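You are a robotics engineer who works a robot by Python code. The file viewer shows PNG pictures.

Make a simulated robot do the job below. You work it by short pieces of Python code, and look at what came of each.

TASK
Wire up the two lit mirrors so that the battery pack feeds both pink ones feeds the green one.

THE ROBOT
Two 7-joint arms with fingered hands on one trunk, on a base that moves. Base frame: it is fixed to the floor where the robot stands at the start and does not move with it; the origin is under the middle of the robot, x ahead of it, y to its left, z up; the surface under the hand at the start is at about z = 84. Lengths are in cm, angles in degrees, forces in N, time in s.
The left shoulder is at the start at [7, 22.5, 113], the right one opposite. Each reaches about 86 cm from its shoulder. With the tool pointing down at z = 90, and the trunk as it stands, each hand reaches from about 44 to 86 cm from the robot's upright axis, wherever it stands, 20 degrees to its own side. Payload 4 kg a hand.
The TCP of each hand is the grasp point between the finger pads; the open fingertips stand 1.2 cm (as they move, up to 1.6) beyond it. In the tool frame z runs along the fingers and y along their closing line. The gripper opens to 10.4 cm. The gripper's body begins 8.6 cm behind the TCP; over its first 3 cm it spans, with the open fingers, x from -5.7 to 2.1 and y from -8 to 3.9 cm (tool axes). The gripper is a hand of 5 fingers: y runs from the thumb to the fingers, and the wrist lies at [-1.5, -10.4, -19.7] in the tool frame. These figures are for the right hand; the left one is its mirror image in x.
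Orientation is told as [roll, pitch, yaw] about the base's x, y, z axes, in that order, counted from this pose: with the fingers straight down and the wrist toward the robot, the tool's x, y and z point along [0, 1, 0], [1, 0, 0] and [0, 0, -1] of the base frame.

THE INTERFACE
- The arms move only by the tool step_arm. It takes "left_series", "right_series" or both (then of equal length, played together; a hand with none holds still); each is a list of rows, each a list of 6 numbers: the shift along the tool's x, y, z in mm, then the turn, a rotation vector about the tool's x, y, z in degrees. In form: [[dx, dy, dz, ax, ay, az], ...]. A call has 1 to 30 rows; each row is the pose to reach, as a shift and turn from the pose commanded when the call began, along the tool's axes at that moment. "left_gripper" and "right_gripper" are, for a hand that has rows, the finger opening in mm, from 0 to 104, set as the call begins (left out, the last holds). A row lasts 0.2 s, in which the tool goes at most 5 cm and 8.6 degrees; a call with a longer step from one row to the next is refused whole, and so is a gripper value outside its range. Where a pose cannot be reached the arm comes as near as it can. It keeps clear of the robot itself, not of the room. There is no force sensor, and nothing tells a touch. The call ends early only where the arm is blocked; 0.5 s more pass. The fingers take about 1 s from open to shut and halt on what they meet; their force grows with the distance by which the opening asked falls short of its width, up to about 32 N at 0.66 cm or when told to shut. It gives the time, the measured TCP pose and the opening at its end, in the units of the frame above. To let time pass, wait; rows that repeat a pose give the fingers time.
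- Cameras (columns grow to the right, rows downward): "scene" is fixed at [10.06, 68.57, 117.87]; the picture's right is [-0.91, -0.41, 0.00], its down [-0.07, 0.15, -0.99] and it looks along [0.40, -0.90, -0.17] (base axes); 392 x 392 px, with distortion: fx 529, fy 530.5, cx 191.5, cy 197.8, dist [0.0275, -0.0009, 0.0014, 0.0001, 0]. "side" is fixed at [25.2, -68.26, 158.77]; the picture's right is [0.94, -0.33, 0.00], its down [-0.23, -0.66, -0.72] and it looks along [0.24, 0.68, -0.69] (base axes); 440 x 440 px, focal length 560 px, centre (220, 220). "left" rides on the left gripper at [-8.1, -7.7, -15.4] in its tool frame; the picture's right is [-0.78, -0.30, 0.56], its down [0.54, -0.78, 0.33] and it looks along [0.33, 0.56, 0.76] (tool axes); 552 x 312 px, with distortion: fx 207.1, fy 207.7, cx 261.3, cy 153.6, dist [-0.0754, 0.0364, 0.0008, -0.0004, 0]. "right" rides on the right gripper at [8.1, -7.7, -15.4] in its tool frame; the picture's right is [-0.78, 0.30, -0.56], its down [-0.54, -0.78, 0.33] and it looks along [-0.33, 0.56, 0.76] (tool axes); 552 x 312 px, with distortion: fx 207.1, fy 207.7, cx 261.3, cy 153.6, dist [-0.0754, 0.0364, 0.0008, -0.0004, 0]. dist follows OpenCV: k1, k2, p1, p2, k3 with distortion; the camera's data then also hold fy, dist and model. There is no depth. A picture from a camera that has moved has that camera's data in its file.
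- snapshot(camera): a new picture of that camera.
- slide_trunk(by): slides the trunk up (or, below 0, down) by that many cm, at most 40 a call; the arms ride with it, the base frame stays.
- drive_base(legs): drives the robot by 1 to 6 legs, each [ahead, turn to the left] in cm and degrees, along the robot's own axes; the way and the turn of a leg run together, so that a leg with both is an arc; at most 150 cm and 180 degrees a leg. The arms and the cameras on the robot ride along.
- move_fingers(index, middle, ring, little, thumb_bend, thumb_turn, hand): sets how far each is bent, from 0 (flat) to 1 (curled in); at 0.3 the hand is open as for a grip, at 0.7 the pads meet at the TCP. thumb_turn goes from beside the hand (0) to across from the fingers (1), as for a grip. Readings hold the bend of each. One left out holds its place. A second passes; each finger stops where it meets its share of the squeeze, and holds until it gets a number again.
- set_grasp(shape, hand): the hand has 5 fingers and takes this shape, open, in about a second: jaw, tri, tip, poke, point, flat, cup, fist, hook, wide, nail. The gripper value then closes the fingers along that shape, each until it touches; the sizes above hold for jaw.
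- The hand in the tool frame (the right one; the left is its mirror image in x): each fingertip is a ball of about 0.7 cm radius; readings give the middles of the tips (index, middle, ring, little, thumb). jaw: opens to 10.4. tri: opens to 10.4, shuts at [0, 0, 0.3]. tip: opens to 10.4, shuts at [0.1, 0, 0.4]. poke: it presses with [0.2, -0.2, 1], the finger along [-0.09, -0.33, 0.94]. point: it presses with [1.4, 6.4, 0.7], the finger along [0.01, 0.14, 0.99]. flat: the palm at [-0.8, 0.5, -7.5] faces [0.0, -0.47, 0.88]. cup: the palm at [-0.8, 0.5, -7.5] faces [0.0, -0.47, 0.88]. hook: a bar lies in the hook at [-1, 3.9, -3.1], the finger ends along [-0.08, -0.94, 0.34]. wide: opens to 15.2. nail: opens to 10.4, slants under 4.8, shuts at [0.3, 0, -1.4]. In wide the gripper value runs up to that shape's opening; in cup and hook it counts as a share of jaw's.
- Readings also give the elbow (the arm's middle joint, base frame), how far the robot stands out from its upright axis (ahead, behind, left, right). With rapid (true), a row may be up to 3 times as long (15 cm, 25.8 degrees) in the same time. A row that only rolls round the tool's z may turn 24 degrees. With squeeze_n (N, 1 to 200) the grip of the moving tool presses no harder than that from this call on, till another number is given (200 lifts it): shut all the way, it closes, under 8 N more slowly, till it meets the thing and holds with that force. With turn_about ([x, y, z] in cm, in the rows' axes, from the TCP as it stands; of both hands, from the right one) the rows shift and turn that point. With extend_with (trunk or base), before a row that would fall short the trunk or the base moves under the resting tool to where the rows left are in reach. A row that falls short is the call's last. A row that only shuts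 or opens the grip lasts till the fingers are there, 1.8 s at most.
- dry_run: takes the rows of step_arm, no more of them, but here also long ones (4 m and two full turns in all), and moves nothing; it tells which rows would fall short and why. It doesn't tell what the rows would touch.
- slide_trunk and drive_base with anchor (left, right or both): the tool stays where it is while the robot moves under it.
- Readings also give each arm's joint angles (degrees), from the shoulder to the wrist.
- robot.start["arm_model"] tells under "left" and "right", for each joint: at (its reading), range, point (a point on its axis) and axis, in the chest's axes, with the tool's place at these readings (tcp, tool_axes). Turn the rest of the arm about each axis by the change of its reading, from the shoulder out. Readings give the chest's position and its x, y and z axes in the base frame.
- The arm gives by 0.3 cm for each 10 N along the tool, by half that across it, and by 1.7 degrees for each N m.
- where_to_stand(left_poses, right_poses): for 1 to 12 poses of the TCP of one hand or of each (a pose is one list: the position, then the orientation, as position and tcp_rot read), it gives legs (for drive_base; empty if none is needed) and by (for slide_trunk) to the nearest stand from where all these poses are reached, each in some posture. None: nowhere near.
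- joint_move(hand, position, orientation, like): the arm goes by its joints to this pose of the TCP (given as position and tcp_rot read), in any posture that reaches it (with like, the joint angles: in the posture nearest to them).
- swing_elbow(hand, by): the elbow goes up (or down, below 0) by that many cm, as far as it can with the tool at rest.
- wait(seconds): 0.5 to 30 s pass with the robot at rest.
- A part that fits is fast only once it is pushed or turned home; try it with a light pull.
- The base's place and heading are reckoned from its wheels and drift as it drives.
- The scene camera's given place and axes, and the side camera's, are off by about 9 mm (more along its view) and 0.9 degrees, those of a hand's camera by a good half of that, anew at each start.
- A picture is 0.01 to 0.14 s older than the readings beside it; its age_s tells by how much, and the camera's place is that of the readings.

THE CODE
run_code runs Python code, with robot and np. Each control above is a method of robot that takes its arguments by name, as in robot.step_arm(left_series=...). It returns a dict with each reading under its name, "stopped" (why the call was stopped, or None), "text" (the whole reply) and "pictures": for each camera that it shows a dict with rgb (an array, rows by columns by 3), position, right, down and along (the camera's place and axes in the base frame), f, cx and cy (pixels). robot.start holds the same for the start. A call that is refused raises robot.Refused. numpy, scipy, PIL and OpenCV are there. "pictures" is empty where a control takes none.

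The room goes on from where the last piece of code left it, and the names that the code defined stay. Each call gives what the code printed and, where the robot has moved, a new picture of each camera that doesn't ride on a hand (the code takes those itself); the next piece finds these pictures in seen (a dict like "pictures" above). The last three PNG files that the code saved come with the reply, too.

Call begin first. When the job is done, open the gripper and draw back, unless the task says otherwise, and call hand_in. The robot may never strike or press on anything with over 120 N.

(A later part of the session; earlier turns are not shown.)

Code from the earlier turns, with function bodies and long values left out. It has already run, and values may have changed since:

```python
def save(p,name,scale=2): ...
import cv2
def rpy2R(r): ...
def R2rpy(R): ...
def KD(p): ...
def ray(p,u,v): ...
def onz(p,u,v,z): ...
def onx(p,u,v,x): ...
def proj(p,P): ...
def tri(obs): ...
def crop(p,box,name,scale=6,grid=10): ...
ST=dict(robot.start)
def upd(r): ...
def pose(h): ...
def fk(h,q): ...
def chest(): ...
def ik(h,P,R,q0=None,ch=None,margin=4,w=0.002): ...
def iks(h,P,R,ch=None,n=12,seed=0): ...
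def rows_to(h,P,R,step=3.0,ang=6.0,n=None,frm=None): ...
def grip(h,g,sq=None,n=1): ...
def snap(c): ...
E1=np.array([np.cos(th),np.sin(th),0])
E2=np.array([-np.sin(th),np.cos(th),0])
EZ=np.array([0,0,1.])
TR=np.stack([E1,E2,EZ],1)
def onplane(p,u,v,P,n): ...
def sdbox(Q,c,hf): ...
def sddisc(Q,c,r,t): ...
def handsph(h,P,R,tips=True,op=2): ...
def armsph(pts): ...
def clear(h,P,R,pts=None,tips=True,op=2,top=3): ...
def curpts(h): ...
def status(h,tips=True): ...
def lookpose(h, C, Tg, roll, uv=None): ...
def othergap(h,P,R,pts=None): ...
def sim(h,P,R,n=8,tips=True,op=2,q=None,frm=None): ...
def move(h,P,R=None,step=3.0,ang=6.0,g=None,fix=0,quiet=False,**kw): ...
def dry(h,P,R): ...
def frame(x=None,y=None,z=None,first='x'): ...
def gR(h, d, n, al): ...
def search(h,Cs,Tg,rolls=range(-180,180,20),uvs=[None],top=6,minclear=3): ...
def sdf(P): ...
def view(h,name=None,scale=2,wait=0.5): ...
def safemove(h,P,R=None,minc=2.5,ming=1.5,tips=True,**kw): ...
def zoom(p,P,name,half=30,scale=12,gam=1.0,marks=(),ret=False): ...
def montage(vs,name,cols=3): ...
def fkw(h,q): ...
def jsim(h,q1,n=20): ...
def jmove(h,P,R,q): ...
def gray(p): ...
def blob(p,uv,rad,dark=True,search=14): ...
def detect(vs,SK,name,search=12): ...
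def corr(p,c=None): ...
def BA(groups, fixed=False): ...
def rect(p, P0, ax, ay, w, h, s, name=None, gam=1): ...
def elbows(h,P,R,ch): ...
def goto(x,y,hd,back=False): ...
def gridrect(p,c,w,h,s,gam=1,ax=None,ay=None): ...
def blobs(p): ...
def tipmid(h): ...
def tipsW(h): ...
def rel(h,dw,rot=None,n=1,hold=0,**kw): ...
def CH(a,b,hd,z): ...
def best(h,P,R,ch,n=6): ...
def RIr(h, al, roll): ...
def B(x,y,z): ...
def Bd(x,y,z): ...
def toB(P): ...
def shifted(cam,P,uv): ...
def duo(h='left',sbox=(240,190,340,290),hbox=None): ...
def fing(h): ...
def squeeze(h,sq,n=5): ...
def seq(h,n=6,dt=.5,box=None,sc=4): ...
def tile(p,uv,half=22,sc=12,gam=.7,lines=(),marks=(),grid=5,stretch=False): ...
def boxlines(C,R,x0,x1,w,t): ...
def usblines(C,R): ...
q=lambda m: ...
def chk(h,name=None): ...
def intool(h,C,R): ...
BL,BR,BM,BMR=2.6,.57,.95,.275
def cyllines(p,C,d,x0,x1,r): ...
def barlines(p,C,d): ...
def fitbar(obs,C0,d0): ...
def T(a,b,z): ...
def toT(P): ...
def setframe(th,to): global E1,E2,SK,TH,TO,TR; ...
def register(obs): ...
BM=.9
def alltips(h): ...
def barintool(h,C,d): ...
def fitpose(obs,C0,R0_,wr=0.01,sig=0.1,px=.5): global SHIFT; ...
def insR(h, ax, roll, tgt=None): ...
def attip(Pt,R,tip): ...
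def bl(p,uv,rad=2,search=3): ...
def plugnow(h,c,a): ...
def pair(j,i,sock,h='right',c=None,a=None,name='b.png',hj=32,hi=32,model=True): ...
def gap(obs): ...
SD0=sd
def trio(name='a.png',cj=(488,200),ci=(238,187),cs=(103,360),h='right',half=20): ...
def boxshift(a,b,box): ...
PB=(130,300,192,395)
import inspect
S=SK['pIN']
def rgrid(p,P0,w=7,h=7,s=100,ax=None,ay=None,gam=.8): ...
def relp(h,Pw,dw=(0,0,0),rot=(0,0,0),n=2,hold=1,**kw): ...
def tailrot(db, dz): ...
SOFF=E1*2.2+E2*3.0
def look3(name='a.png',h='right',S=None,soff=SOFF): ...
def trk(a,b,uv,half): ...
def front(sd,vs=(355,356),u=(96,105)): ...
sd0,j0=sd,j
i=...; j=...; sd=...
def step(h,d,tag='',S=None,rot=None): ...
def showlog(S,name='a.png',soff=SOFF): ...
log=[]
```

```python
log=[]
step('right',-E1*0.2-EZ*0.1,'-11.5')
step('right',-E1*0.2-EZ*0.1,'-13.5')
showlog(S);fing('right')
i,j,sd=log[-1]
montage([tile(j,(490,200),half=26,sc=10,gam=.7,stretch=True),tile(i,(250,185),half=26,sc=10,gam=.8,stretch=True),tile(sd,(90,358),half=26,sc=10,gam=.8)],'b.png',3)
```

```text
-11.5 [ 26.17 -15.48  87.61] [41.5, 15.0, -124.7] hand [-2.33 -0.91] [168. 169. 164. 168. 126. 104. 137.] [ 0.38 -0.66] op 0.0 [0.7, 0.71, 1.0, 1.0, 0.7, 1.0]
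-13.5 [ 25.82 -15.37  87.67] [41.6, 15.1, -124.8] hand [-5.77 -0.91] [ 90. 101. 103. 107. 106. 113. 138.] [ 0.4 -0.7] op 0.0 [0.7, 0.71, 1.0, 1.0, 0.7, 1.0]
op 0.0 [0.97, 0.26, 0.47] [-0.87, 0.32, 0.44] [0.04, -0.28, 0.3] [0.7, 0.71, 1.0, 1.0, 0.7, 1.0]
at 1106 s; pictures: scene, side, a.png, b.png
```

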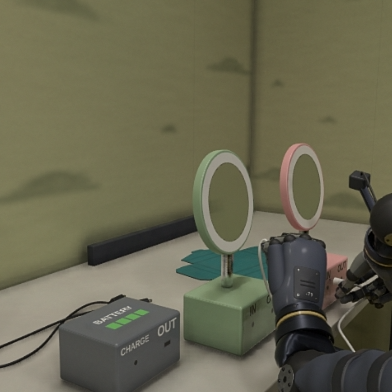

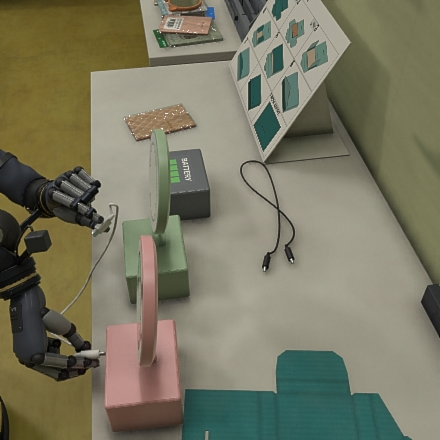

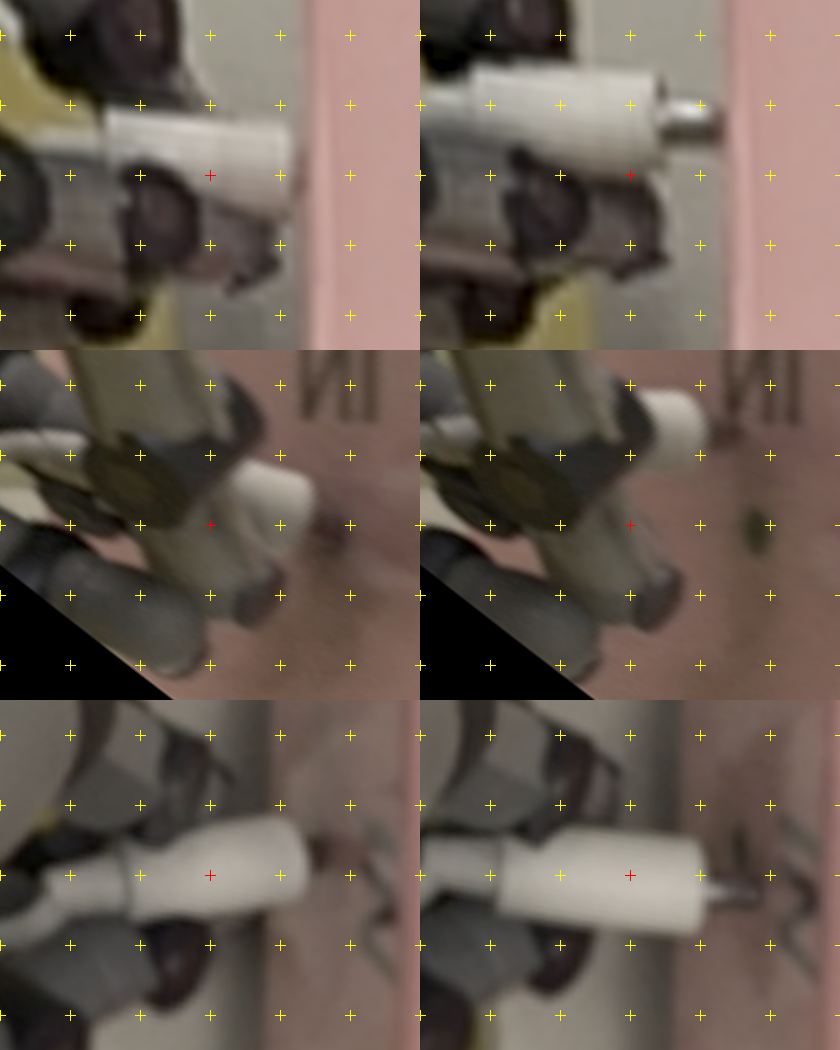

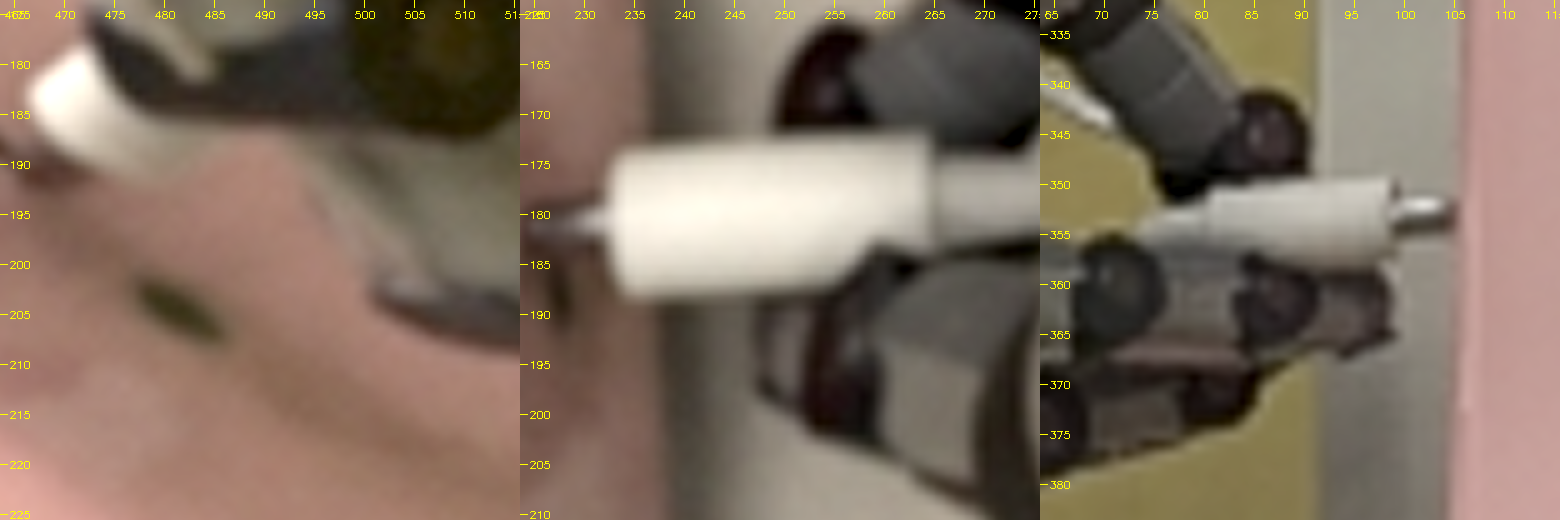

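```python
rel('right',-E1*3.0,n=10,hold=1)
i=view('right');j=view('left',wait=0);sd=snap('side');fing('right');status('right')
Pn=pose('right')[0]
montage([tile(j,proj(corr(j),Pn+EZ*1.5)[0],half=36,sc=7,gam=.7,stretch=True),tile(i,(245,180),half=36,sc=7,gam=.8,stretch=True),tile(sd,(75,353),half=36,sc=7,gam=.8)],'a.png',3)
save(i,'b.png',2);save(j,'c.png',2)
```

```text
op 0.0 [0.97, 0.26, 0.47] [-0.87, 0.32, 0.44] [0.04, -0.28, 0.3] [0.7, 0.71, 1.0, 1.0, 0.7, 1.0]
right P [ 16.33 -21.42  87.67] T [ 22.77 -15.41  87.65] rpy [41.6, 15.1, -124.8] op 0.0 q [23.1, 10.6, -28.9, 84.4, -22.6, -93.4, 149.5] elb [-22.24, -12.82, 100.01] [(2.9, 'table', 'itip'), (4.2, 'pbox', 'ttip'), (9.6, 'pdisc', 'cam')]
at 1108 s; pictures: scene, side, a.png, b.png, c.png
```

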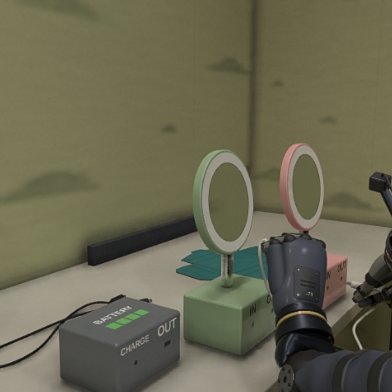

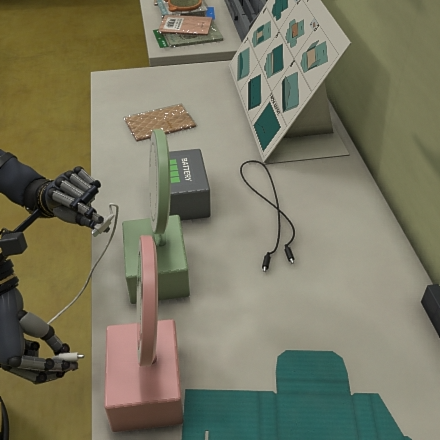

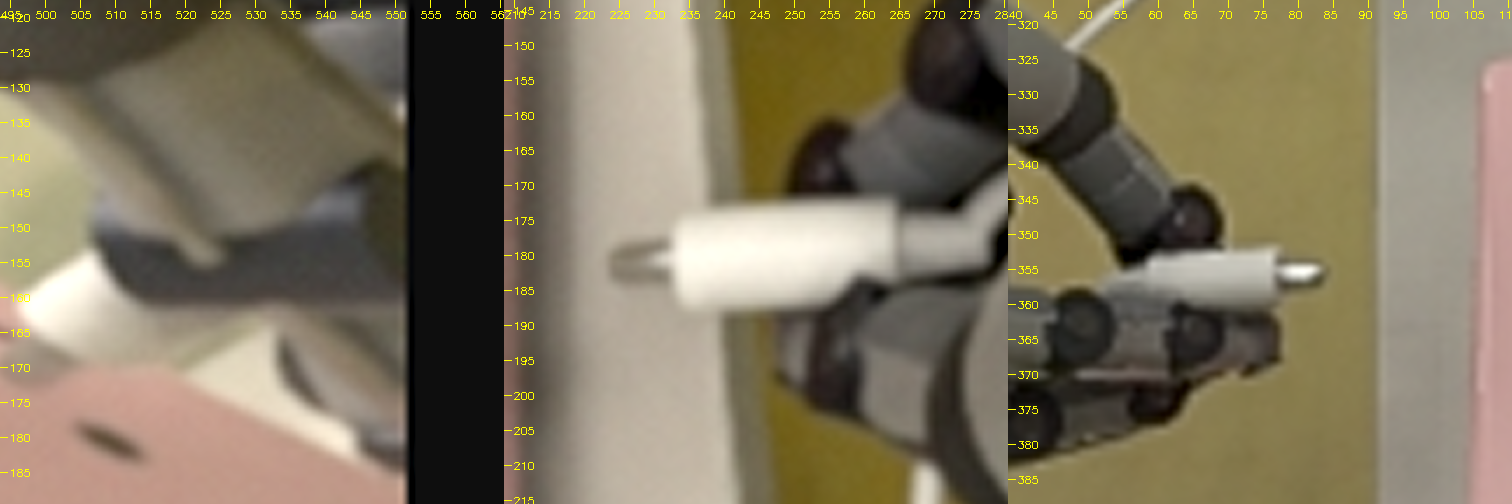

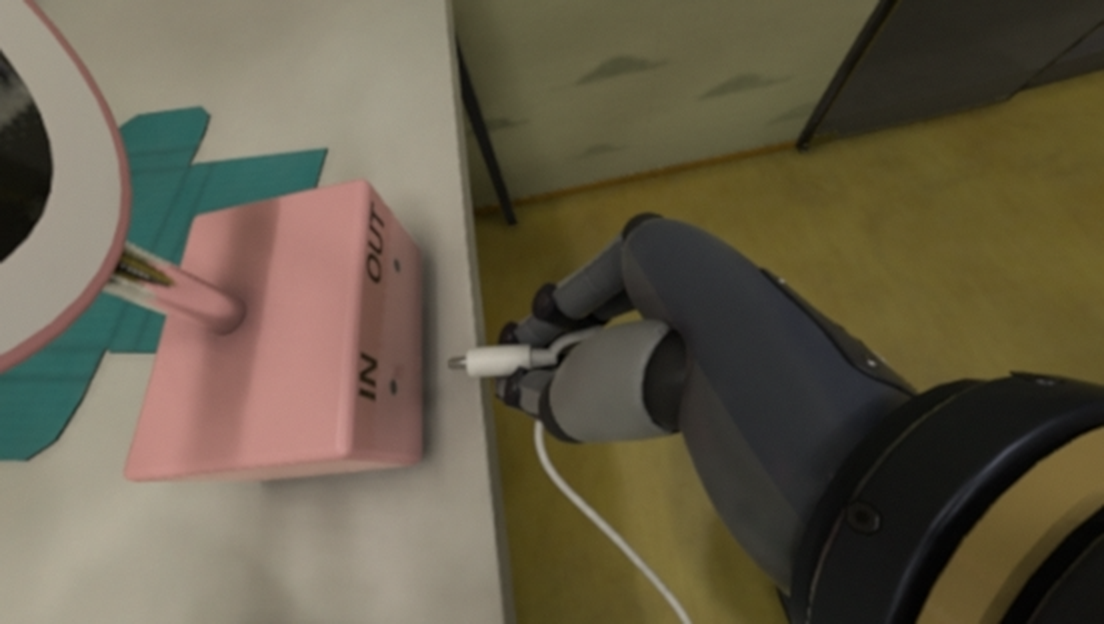

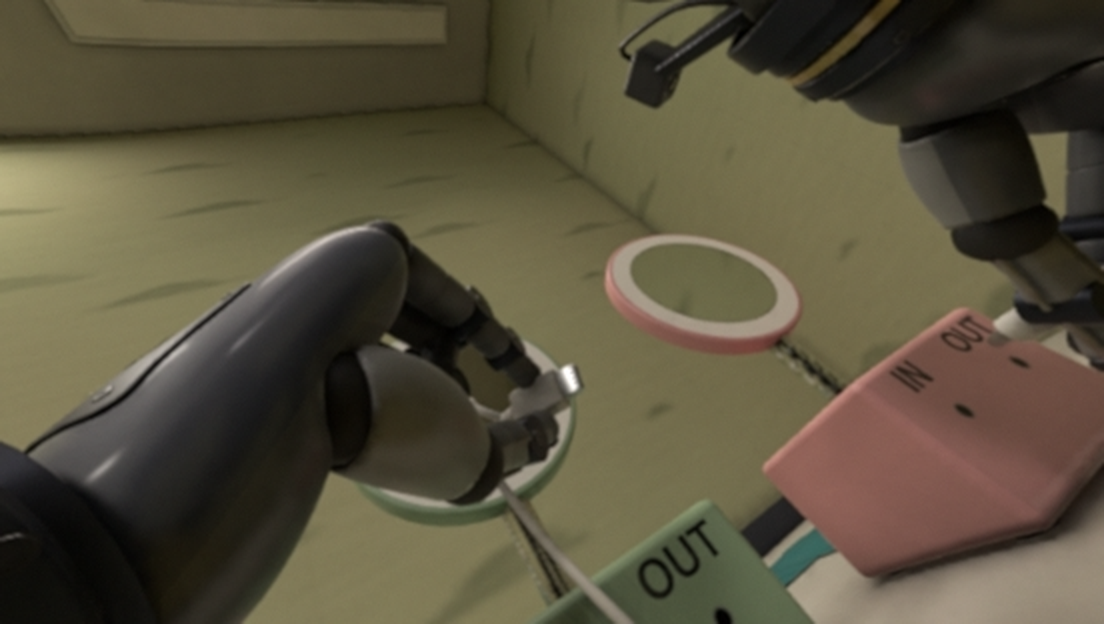

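```python
rel('right',E1*1.6-EZ*0.9,n=8,hold=1)
i=view('right');j=view('left',wait=0);sd=snap('side');fing('right');status('right')
montage([tile(j,(492,188),half=26,sc=10,gam=.7,stretch=True),tile(i,(245,180),half=36,sc=7,gam=.8,stretch=True) if 0 else tile(i,(244,180),half=26,sc=10,gam=.8,stretch=True),tile(sd,(83,358),half=26,sc=10,gam=.8)],'a.png',3)
montage([tile(i,(212,190),half=26,sc=10,gam=.8,stretch=True)],'b.png',1)
```

```text
op 0.0 [0.97, 0.26, 0.47] [-0.87, 0.32, 0.44] [0.04, -0.28, 0.3] [0.7, 0.71, 1.0, 1.0, 0.7, 1.0]
right P [ 17.9  -21.58  86.66] T [ 24.34 -15.21  86.64] rpy [41.6, 15.1, -124.8] op 0.0 q [25.3, 9.3, -28.7, 79.0, -22.7, -90.5, 150.1] elb [-20.78, -12.48, 100.79] [(1.5, 'table', 'itip'), (2.6, 'pbox', 'ttip'), (8.0, 'pdisc', 'cam')]
at 1111 s; pictures: scene, side, a.png, b.png
```

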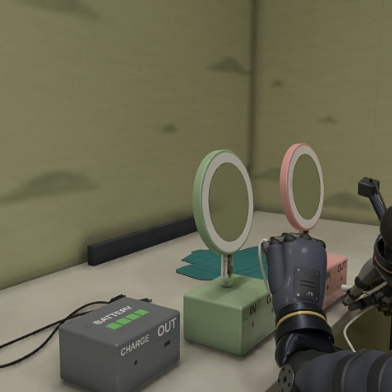

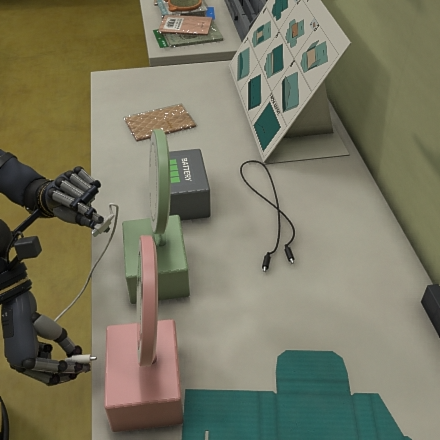

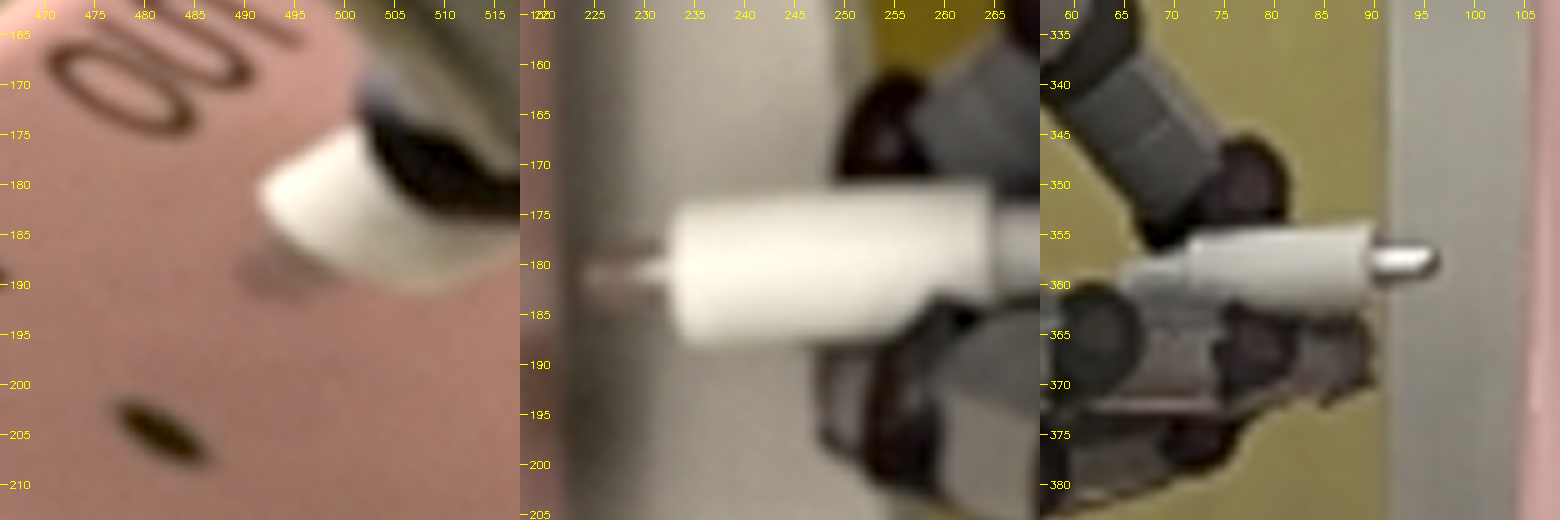

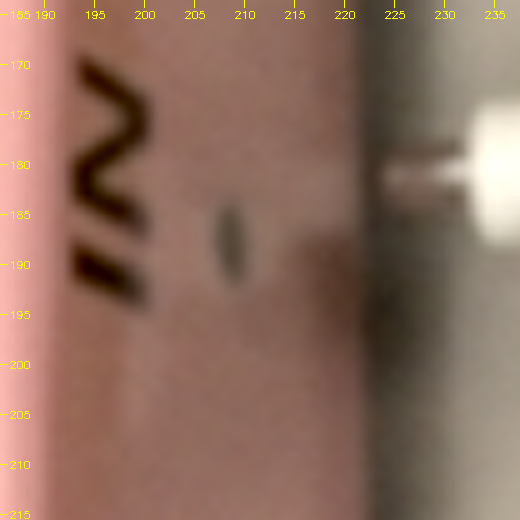

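```python
d=gap([(i,(223.7,181.2),(208.7,188)),(j,(490.3,190.0),(481.7,204.7))])
Tp,e=tri([(corr(i),223.7,181.2),(corr(j),490.3,190.0)])
C,dd=fitbar([(i,2.25,(223.7,181.2)),(i,1.3,(233.6,181.0)),(i,-1.3,(264.5,178.0)),(j,2.25,(490.3,190.0)),(j,1.3,(499.5,184.5))],Tp-E1*2.25,E1)
print(toT(C),dd@TR);c_,a_=barintool('right',C,dd)
montage([tile(j,(505,180),half=40,sc=6,gam=.7,stretch=True,lines=barlines(j,C,dd)),tile(i,(244,180),half=40,sc=6,gam=.8,stretch=True,lines=barlines(i,C,dd)),tile(sd,(83,358),half=40,sc=6,gam=.8,lines=barlines(sd,C+SOFF,dd))],'a.png',3)
print(BL,BR,BM,BMR)
```

```text
socket - tip (a,b,z) [ 1.56  0.2  -0.55] [0.0, 0.0] [0.03, 0.03] socket [ 28.56 -15.87  87.96]
res 0.41 0.29 shifts [-0.01 -0.01  0.01  0.01  0.01 -0.01]
[ 24.81 -15.86  88.56] [ 0.99 -0.1  -0.04]
centre [ 1.81 -0.1  -1.02] axis [ 0.64 -0.26  0.72] alpha 48.1 yaw -15.2
2.6 0.57 0.9 0.275
at 1111 s; pictures: a.png
```

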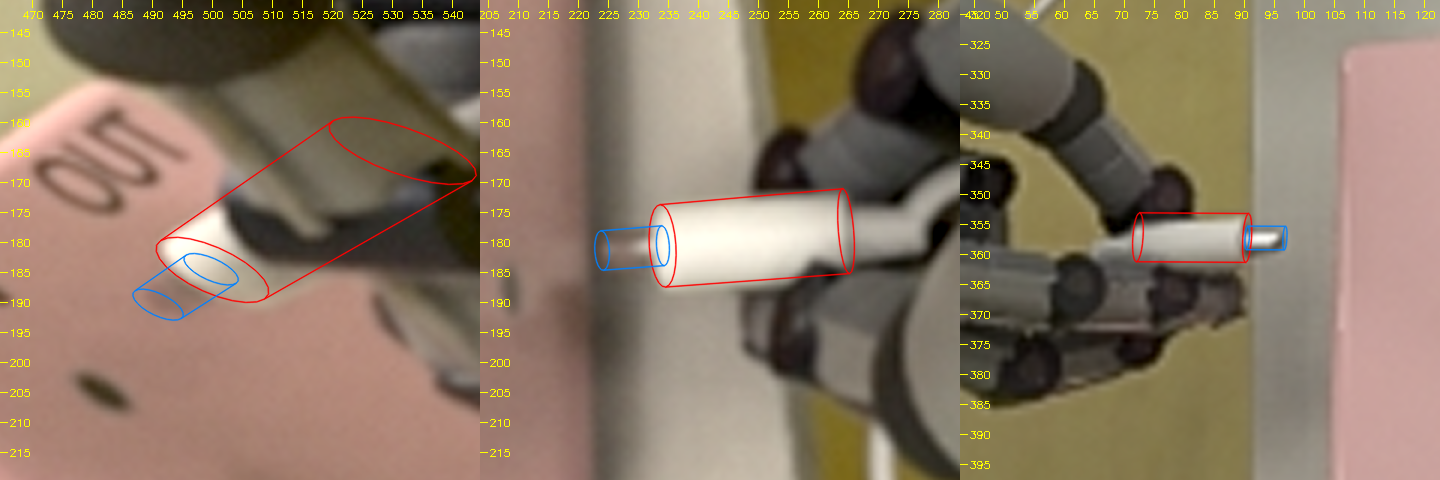

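```python
def frontu(sd,v,u0,u1):
    g=np.asarray(sd['rgb']).astype(float).mean(2)[v:v+2,u0:u1].mean(0);dg=-np.diff(g);k=dg.argmax();w=np.clip(dg[max(k-1,0):k+2],0,None)
    return round(u0+.5+(w*np.arange(max(k-1,0),max(k-1,0)+len(w))).sum()/w.sum(),2)
sd0=sd;log=[]
def step(h,d,tag='',S=None,rot=None,hp=None,fv=None):
    if d is not None:
        if rot is None: rel(h,d,n=max(2,int(np.linalg.norm(d)/.25)),hold=1)
        else: relp(h,S,d,rot,n=4)
    i=view(h);j=view('left' if h=='right' else 'right',wait=0);sd=snap('side');log.append((i,j,sd))
    print(tag,toT(pose(h)[0]),ST[h+'_tcp_rot'],'box',boxshift(SD0,sd,PB),'op',ST[h+'_opening'],ST[h+'_bend'],'' if fv is None else front(sd,(fv,fv+1),(97,107)))
step('right',E1*1.2+EZ*.45,'12',fv=352)
for k in (14,16,18,20): step('right',E1*.2,str(k),fv=352)
showlog(S)
```

```text
12 [ 25.43 -15.34  87.08] [41.6, 15.1, -124.8] box [ 0.37 -0.74] op 0.0 [0.7, 0.71, 1.0, 1.0, 0.7, 1.0] [112. 115. 130. 130. 126. 124. 124. 132. 125. 135. 156. 145.]
14 [ 25.71 -15.35  87.07] [41.5, 15.0, -124.8] box [ 0.38 -0.75] op 0.0 [0.7, 0.71, 1.0, 1.0, 0.7, 1.0] [175. 167. 100. 125. 128. 129. 130. 126. 124. 138. 155. 144.]
16 [ 25.91 -15.33  87.18] [41.7, 15.1, -124.9] box [ 0.4  -0.68] op 0.0 [0.7, 0.71, 1.0, 1.0, 0.7, 1.0] [178. 179. 177.  96. 110. 127. 124. 124. 115. 135. 161. 147.]
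18 [ 26.   -15.36  87.12] [41.7, 15.1, -124.9] box [ 0.38 -0.66] op 0.0 [0.7, 0.71, 1.0, 1.0, 0.7, 1.0] [174. 176. 180. 116. 100. 119. 118. 122. 113. 136. 160. 145.]
20 [ 26.2  -15.39  87.08] [41.7, 15.1, -124.9] box [ 0.37 -0.68] op 0.0 [0.7, 0.71, 1.0, 1.0, 0.7, 1.0] [172. 174. 175. 103. 124. 128. 140. 146. 144. 137. 160. 146.]
at 1118 s; pictures: scene, side, a.png
```

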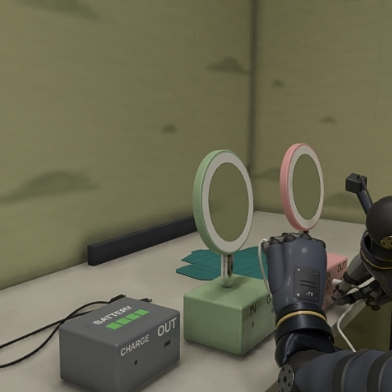

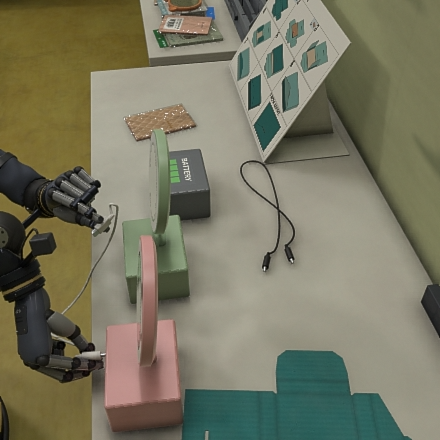

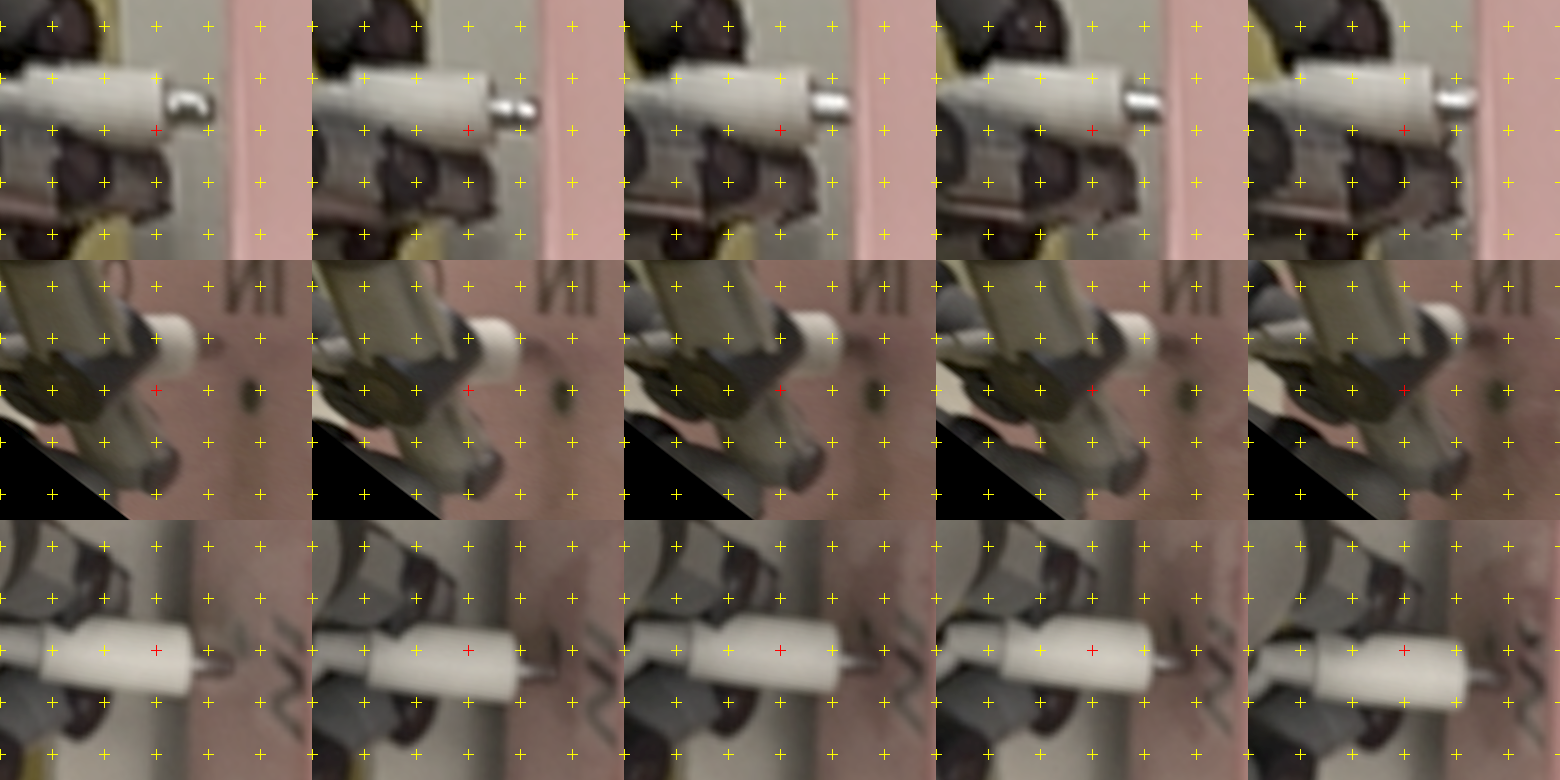

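```python
rel('right',-E1*0.5,n=3,hold=1)
S=T(28.5,-15.87,87.96)
tipw=S-E1*0.4+EZ*1.0
relp('right',tipw,dw=-EZ*1.0+E2*0.25-E1*0.1,rot=tailrot(-3.5,-2),n=8)
i=view('right');j=view('left',wait=0);sd=snap('side');fing('right');status('right')
print([toT(pose('right')[0]+pose('right')[1]@np.array(t)) for t in ST['right_fingertips']])
montage([tile(j,(488,198),half=20,sc=13,gam=.7,stretch=True),tile(i,(232,182),half=20,sc=13,gam=.8,stretch=True),tile(sd,(95,358),half=20,sc=13,gam=.8)],'a.png',3)
log=[(i,j,sd)];showlog(S,'b.png')
```

```text
op 0.0 [0.97, 0.26, 0.47] [-0.87, 0.32, 0.44] [0.04, -0.28, 0.3] [0.7, 0.71, 1.0, 1.0, 0.7, 1.0]
right P [ 19.21 -22.07  86.2 ] T [ 25.72 -15.4   86.18] rpy [43.0, 15.6, -120.7] op 0.0 q [25.5, 9.8, -28.6, 77.1, -22.3, -85.0, 149.0] elb [-21.06, -12.77, 100.76] [(1.0, 'table', 'itip'), (1.3, 'pbox', 'ttip'), (7.3, 'pdisc', 'cam')]
[array([ 26.6 , -16.04,  86.41]), array([ 25.39, -15.36,  85.21]), array([ 19.58, -13.82,  89.33]), array([ 18.51, -13.27,  88.85]), array([ 26.05, -15.17,  86.07])]
at 1121 s; pictures: scene, side, a.png, b.png
```

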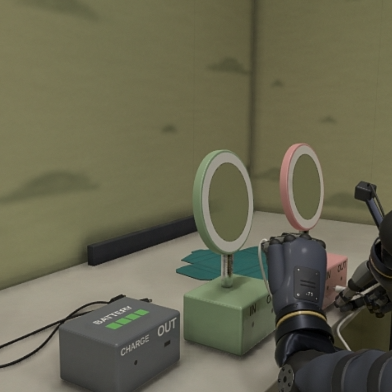

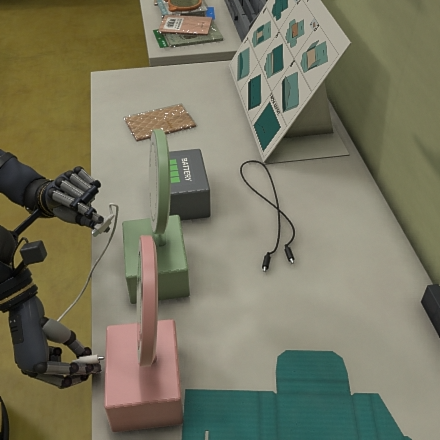

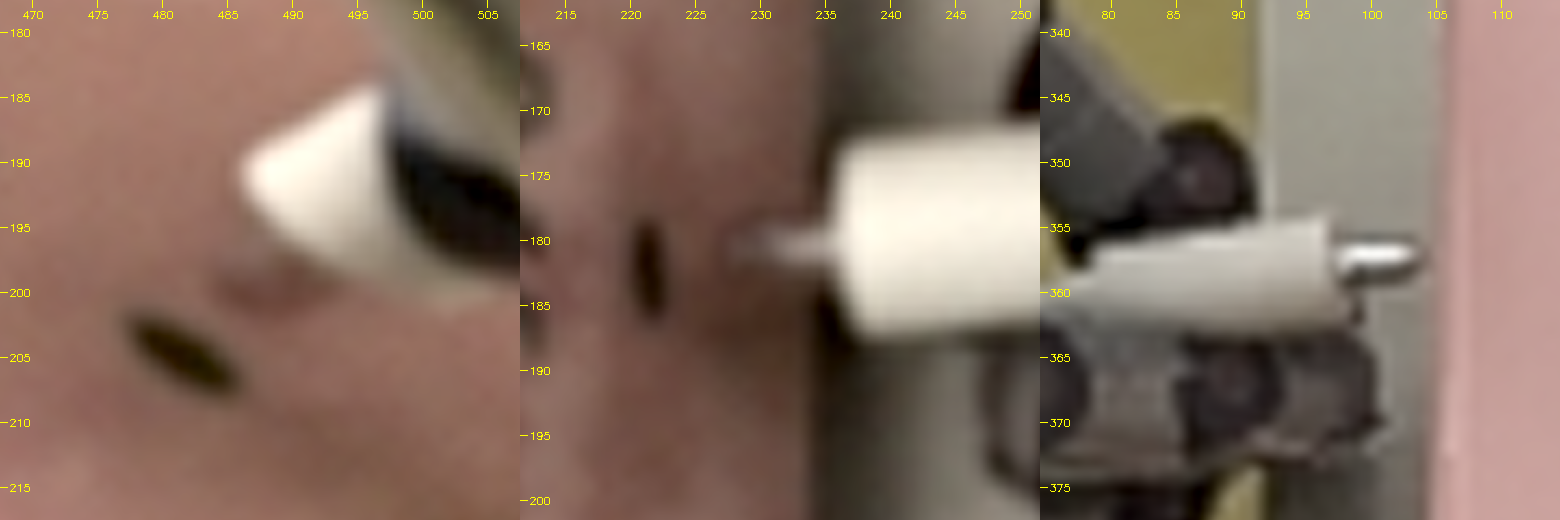

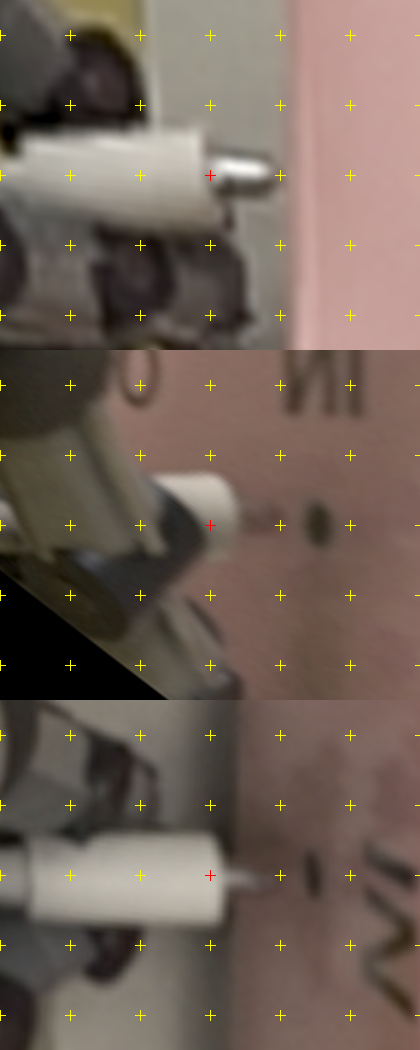

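```python
log=[]
step('right',E1*.4+E2*.07-EZ*.1,'4',fv=355)
for k in (7,9,11): step('right',E1*(.3 if k==7 else .2),str(k),fv=355)
showlog(S)
```

```text
4 [ 26.14 -15.27  86.  ] [43.0, 15.6, -120.7] box [ 0.42 -0.8 ] op 0.0 [0.7, 0.71, 1.0, 1.0, 0.7, 1.0] [178. 178. 174. 112. 137. 172. 183. 176. 150. 138. 160. 146.]
7 [ 26.32 -15.15  85.95] [43.0, 15.6, -120.7] box [ 0.42 -0.79] op 0.0 [0.7, 0.71, 1.0, 1.0, 0.7, 1.0] [177. 177. 177. 180. 131. 102. 110. 118. 120. 135. 159. 146.]
9 [ 26.48 -15.07  85.98] [43.0, 15.6, -120.7] box [ 0.42 -0.8 ] op 0.0 [0.7, 0.71, 1.0, 1.0, 0.7, 1.0] [175. 176. 178. 179. 165. 115. 136. 135. 144. 136. 158. 145.]
11 [ 26.78 -15.03  86.05] [43.0, 15.6, -120.7] box [ 0.42 -0.79] op 0.0 [0.7, 0.71, 1.0, 1.0, 0.7, 1.0] [175. 175. 176. 178. 172. 151. 170. 172. 148. 136. 158. 146.]
at 1126 s; pictures: scene, side, a.png
```

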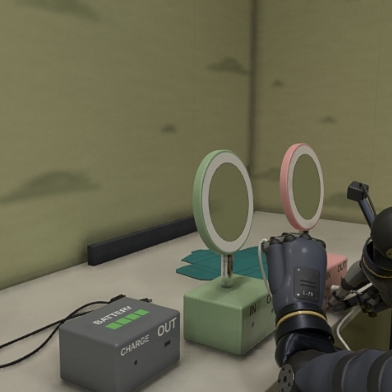

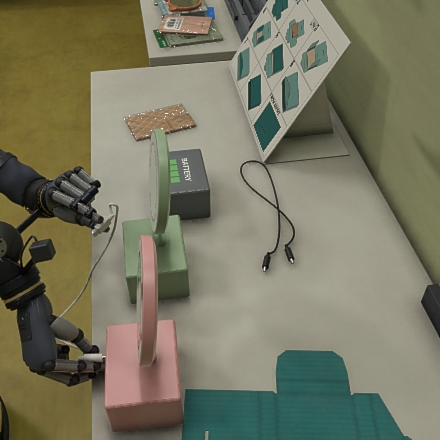

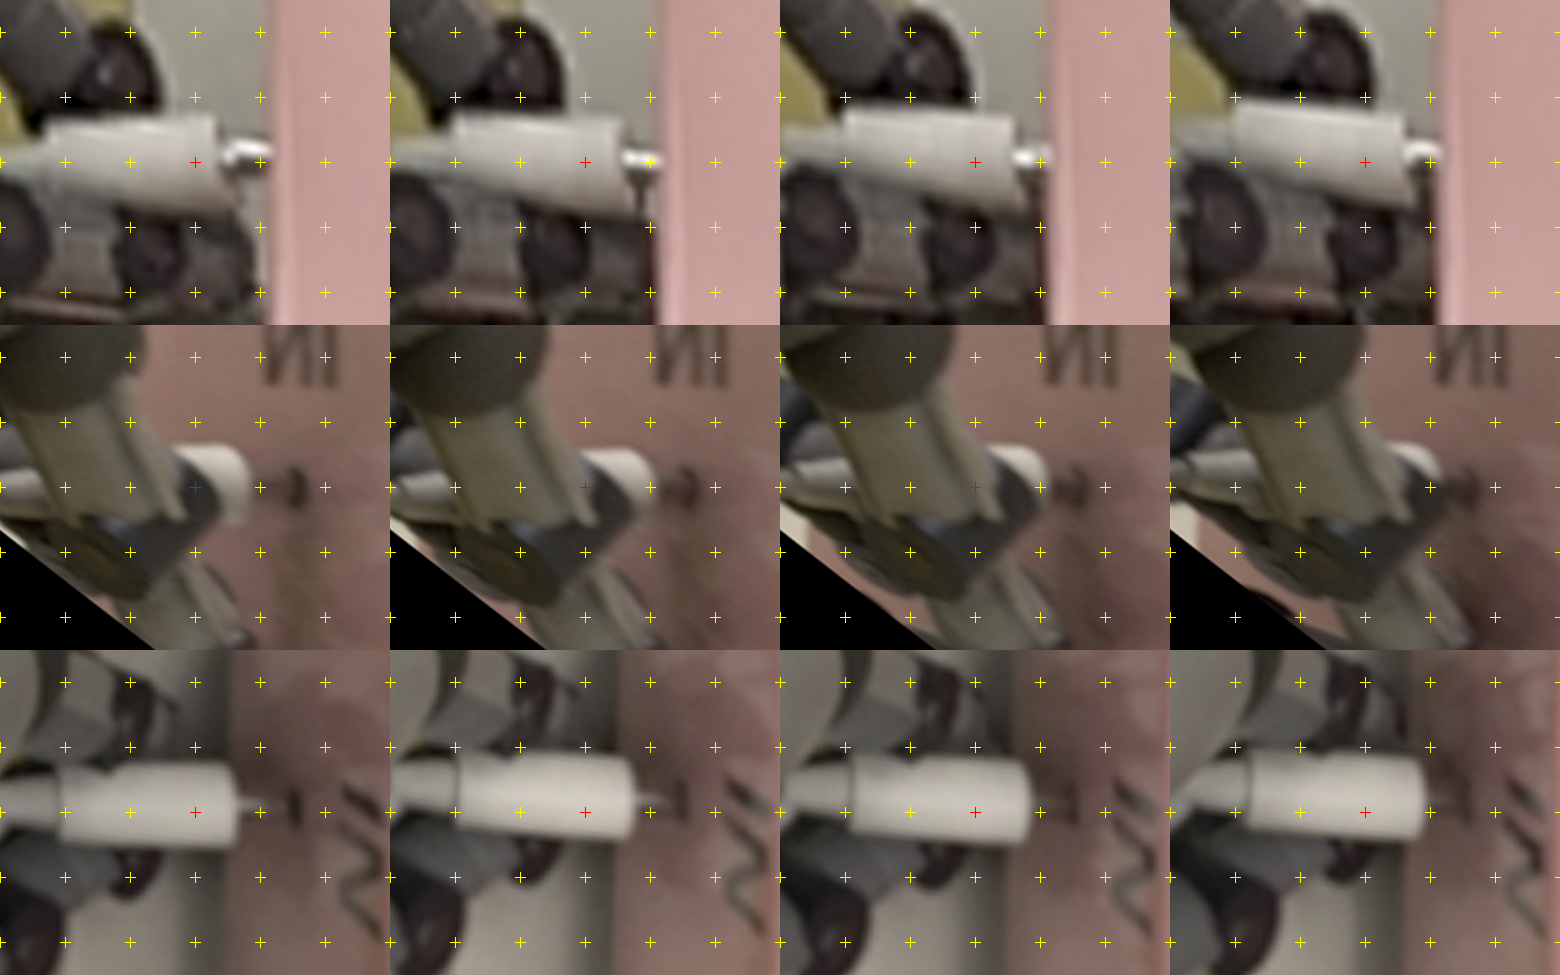

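```python
rel('right',-E1*0.8+EZ*0.1,n=3)
rel('right',-E1*4+EZ*2,n=10,hold=1)
fing('right');fing('left');status('right');status('left')
j=view('left');i=view('right',wait=0)
montage([tile(j,(268,200),half=40,sc=8,gam=.7),tile(i,(260,180),half=40,sc=8,gam=.7)],'a.png',2)
for n in 'PL RL RhL PR RR RgR Rr Gp offR offL PL0'.split(): print(n,np.round(globals()[n],2).tolist())
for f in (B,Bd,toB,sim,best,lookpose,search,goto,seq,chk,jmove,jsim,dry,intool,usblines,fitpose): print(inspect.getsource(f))
print({k:ST[k] for k in ST if k not in('text',)})
```

```text
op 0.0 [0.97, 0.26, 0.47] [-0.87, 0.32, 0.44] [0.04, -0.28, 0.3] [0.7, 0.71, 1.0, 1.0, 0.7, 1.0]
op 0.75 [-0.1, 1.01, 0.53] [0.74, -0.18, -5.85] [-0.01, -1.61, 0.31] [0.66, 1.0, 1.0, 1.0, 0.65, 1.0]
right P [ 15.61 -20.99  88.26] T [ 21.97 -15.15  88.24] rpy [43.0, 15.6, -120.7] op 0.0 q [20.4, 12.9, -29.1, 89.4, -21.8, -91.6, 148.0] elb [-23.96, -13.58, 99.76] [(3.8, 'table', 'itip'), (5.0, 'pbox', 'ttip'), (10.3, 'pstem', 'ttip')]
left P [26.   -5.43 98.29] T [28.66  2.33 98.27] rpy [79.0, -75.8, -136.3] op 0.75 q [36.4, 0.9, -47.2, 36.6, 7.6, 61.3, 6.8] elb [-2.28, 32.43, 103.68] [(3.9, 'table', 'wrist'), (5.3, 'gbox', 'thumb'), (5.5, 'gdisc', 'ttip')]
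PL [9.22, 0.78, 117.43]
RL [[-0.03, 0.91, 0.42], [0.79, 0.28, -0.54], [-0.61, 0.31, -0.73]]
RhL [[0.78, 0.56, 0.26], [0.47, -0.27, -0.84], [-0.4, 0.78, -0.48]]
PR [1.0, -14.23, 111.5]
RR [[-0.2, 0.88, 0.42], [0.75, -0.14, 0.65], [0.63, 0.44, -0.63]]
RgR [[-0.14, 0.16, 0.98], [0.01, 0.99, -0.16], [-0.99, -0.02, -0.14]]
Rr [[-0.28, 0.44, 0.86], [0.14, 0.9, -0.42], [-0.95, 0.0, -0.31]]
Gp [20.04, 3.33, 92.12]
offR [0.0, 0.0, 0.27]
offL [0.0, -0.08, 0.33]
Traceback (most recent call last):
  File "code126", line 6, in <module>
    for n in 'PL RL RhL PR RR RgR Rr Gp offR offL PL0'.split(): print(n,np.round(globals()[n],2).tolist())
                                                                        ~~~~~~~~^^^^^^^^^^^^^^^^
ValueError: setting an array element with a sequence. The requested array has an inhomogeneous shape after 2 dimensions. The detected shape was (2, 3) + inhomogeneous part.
at 1131 s; pictures: scene, side, a.png
```

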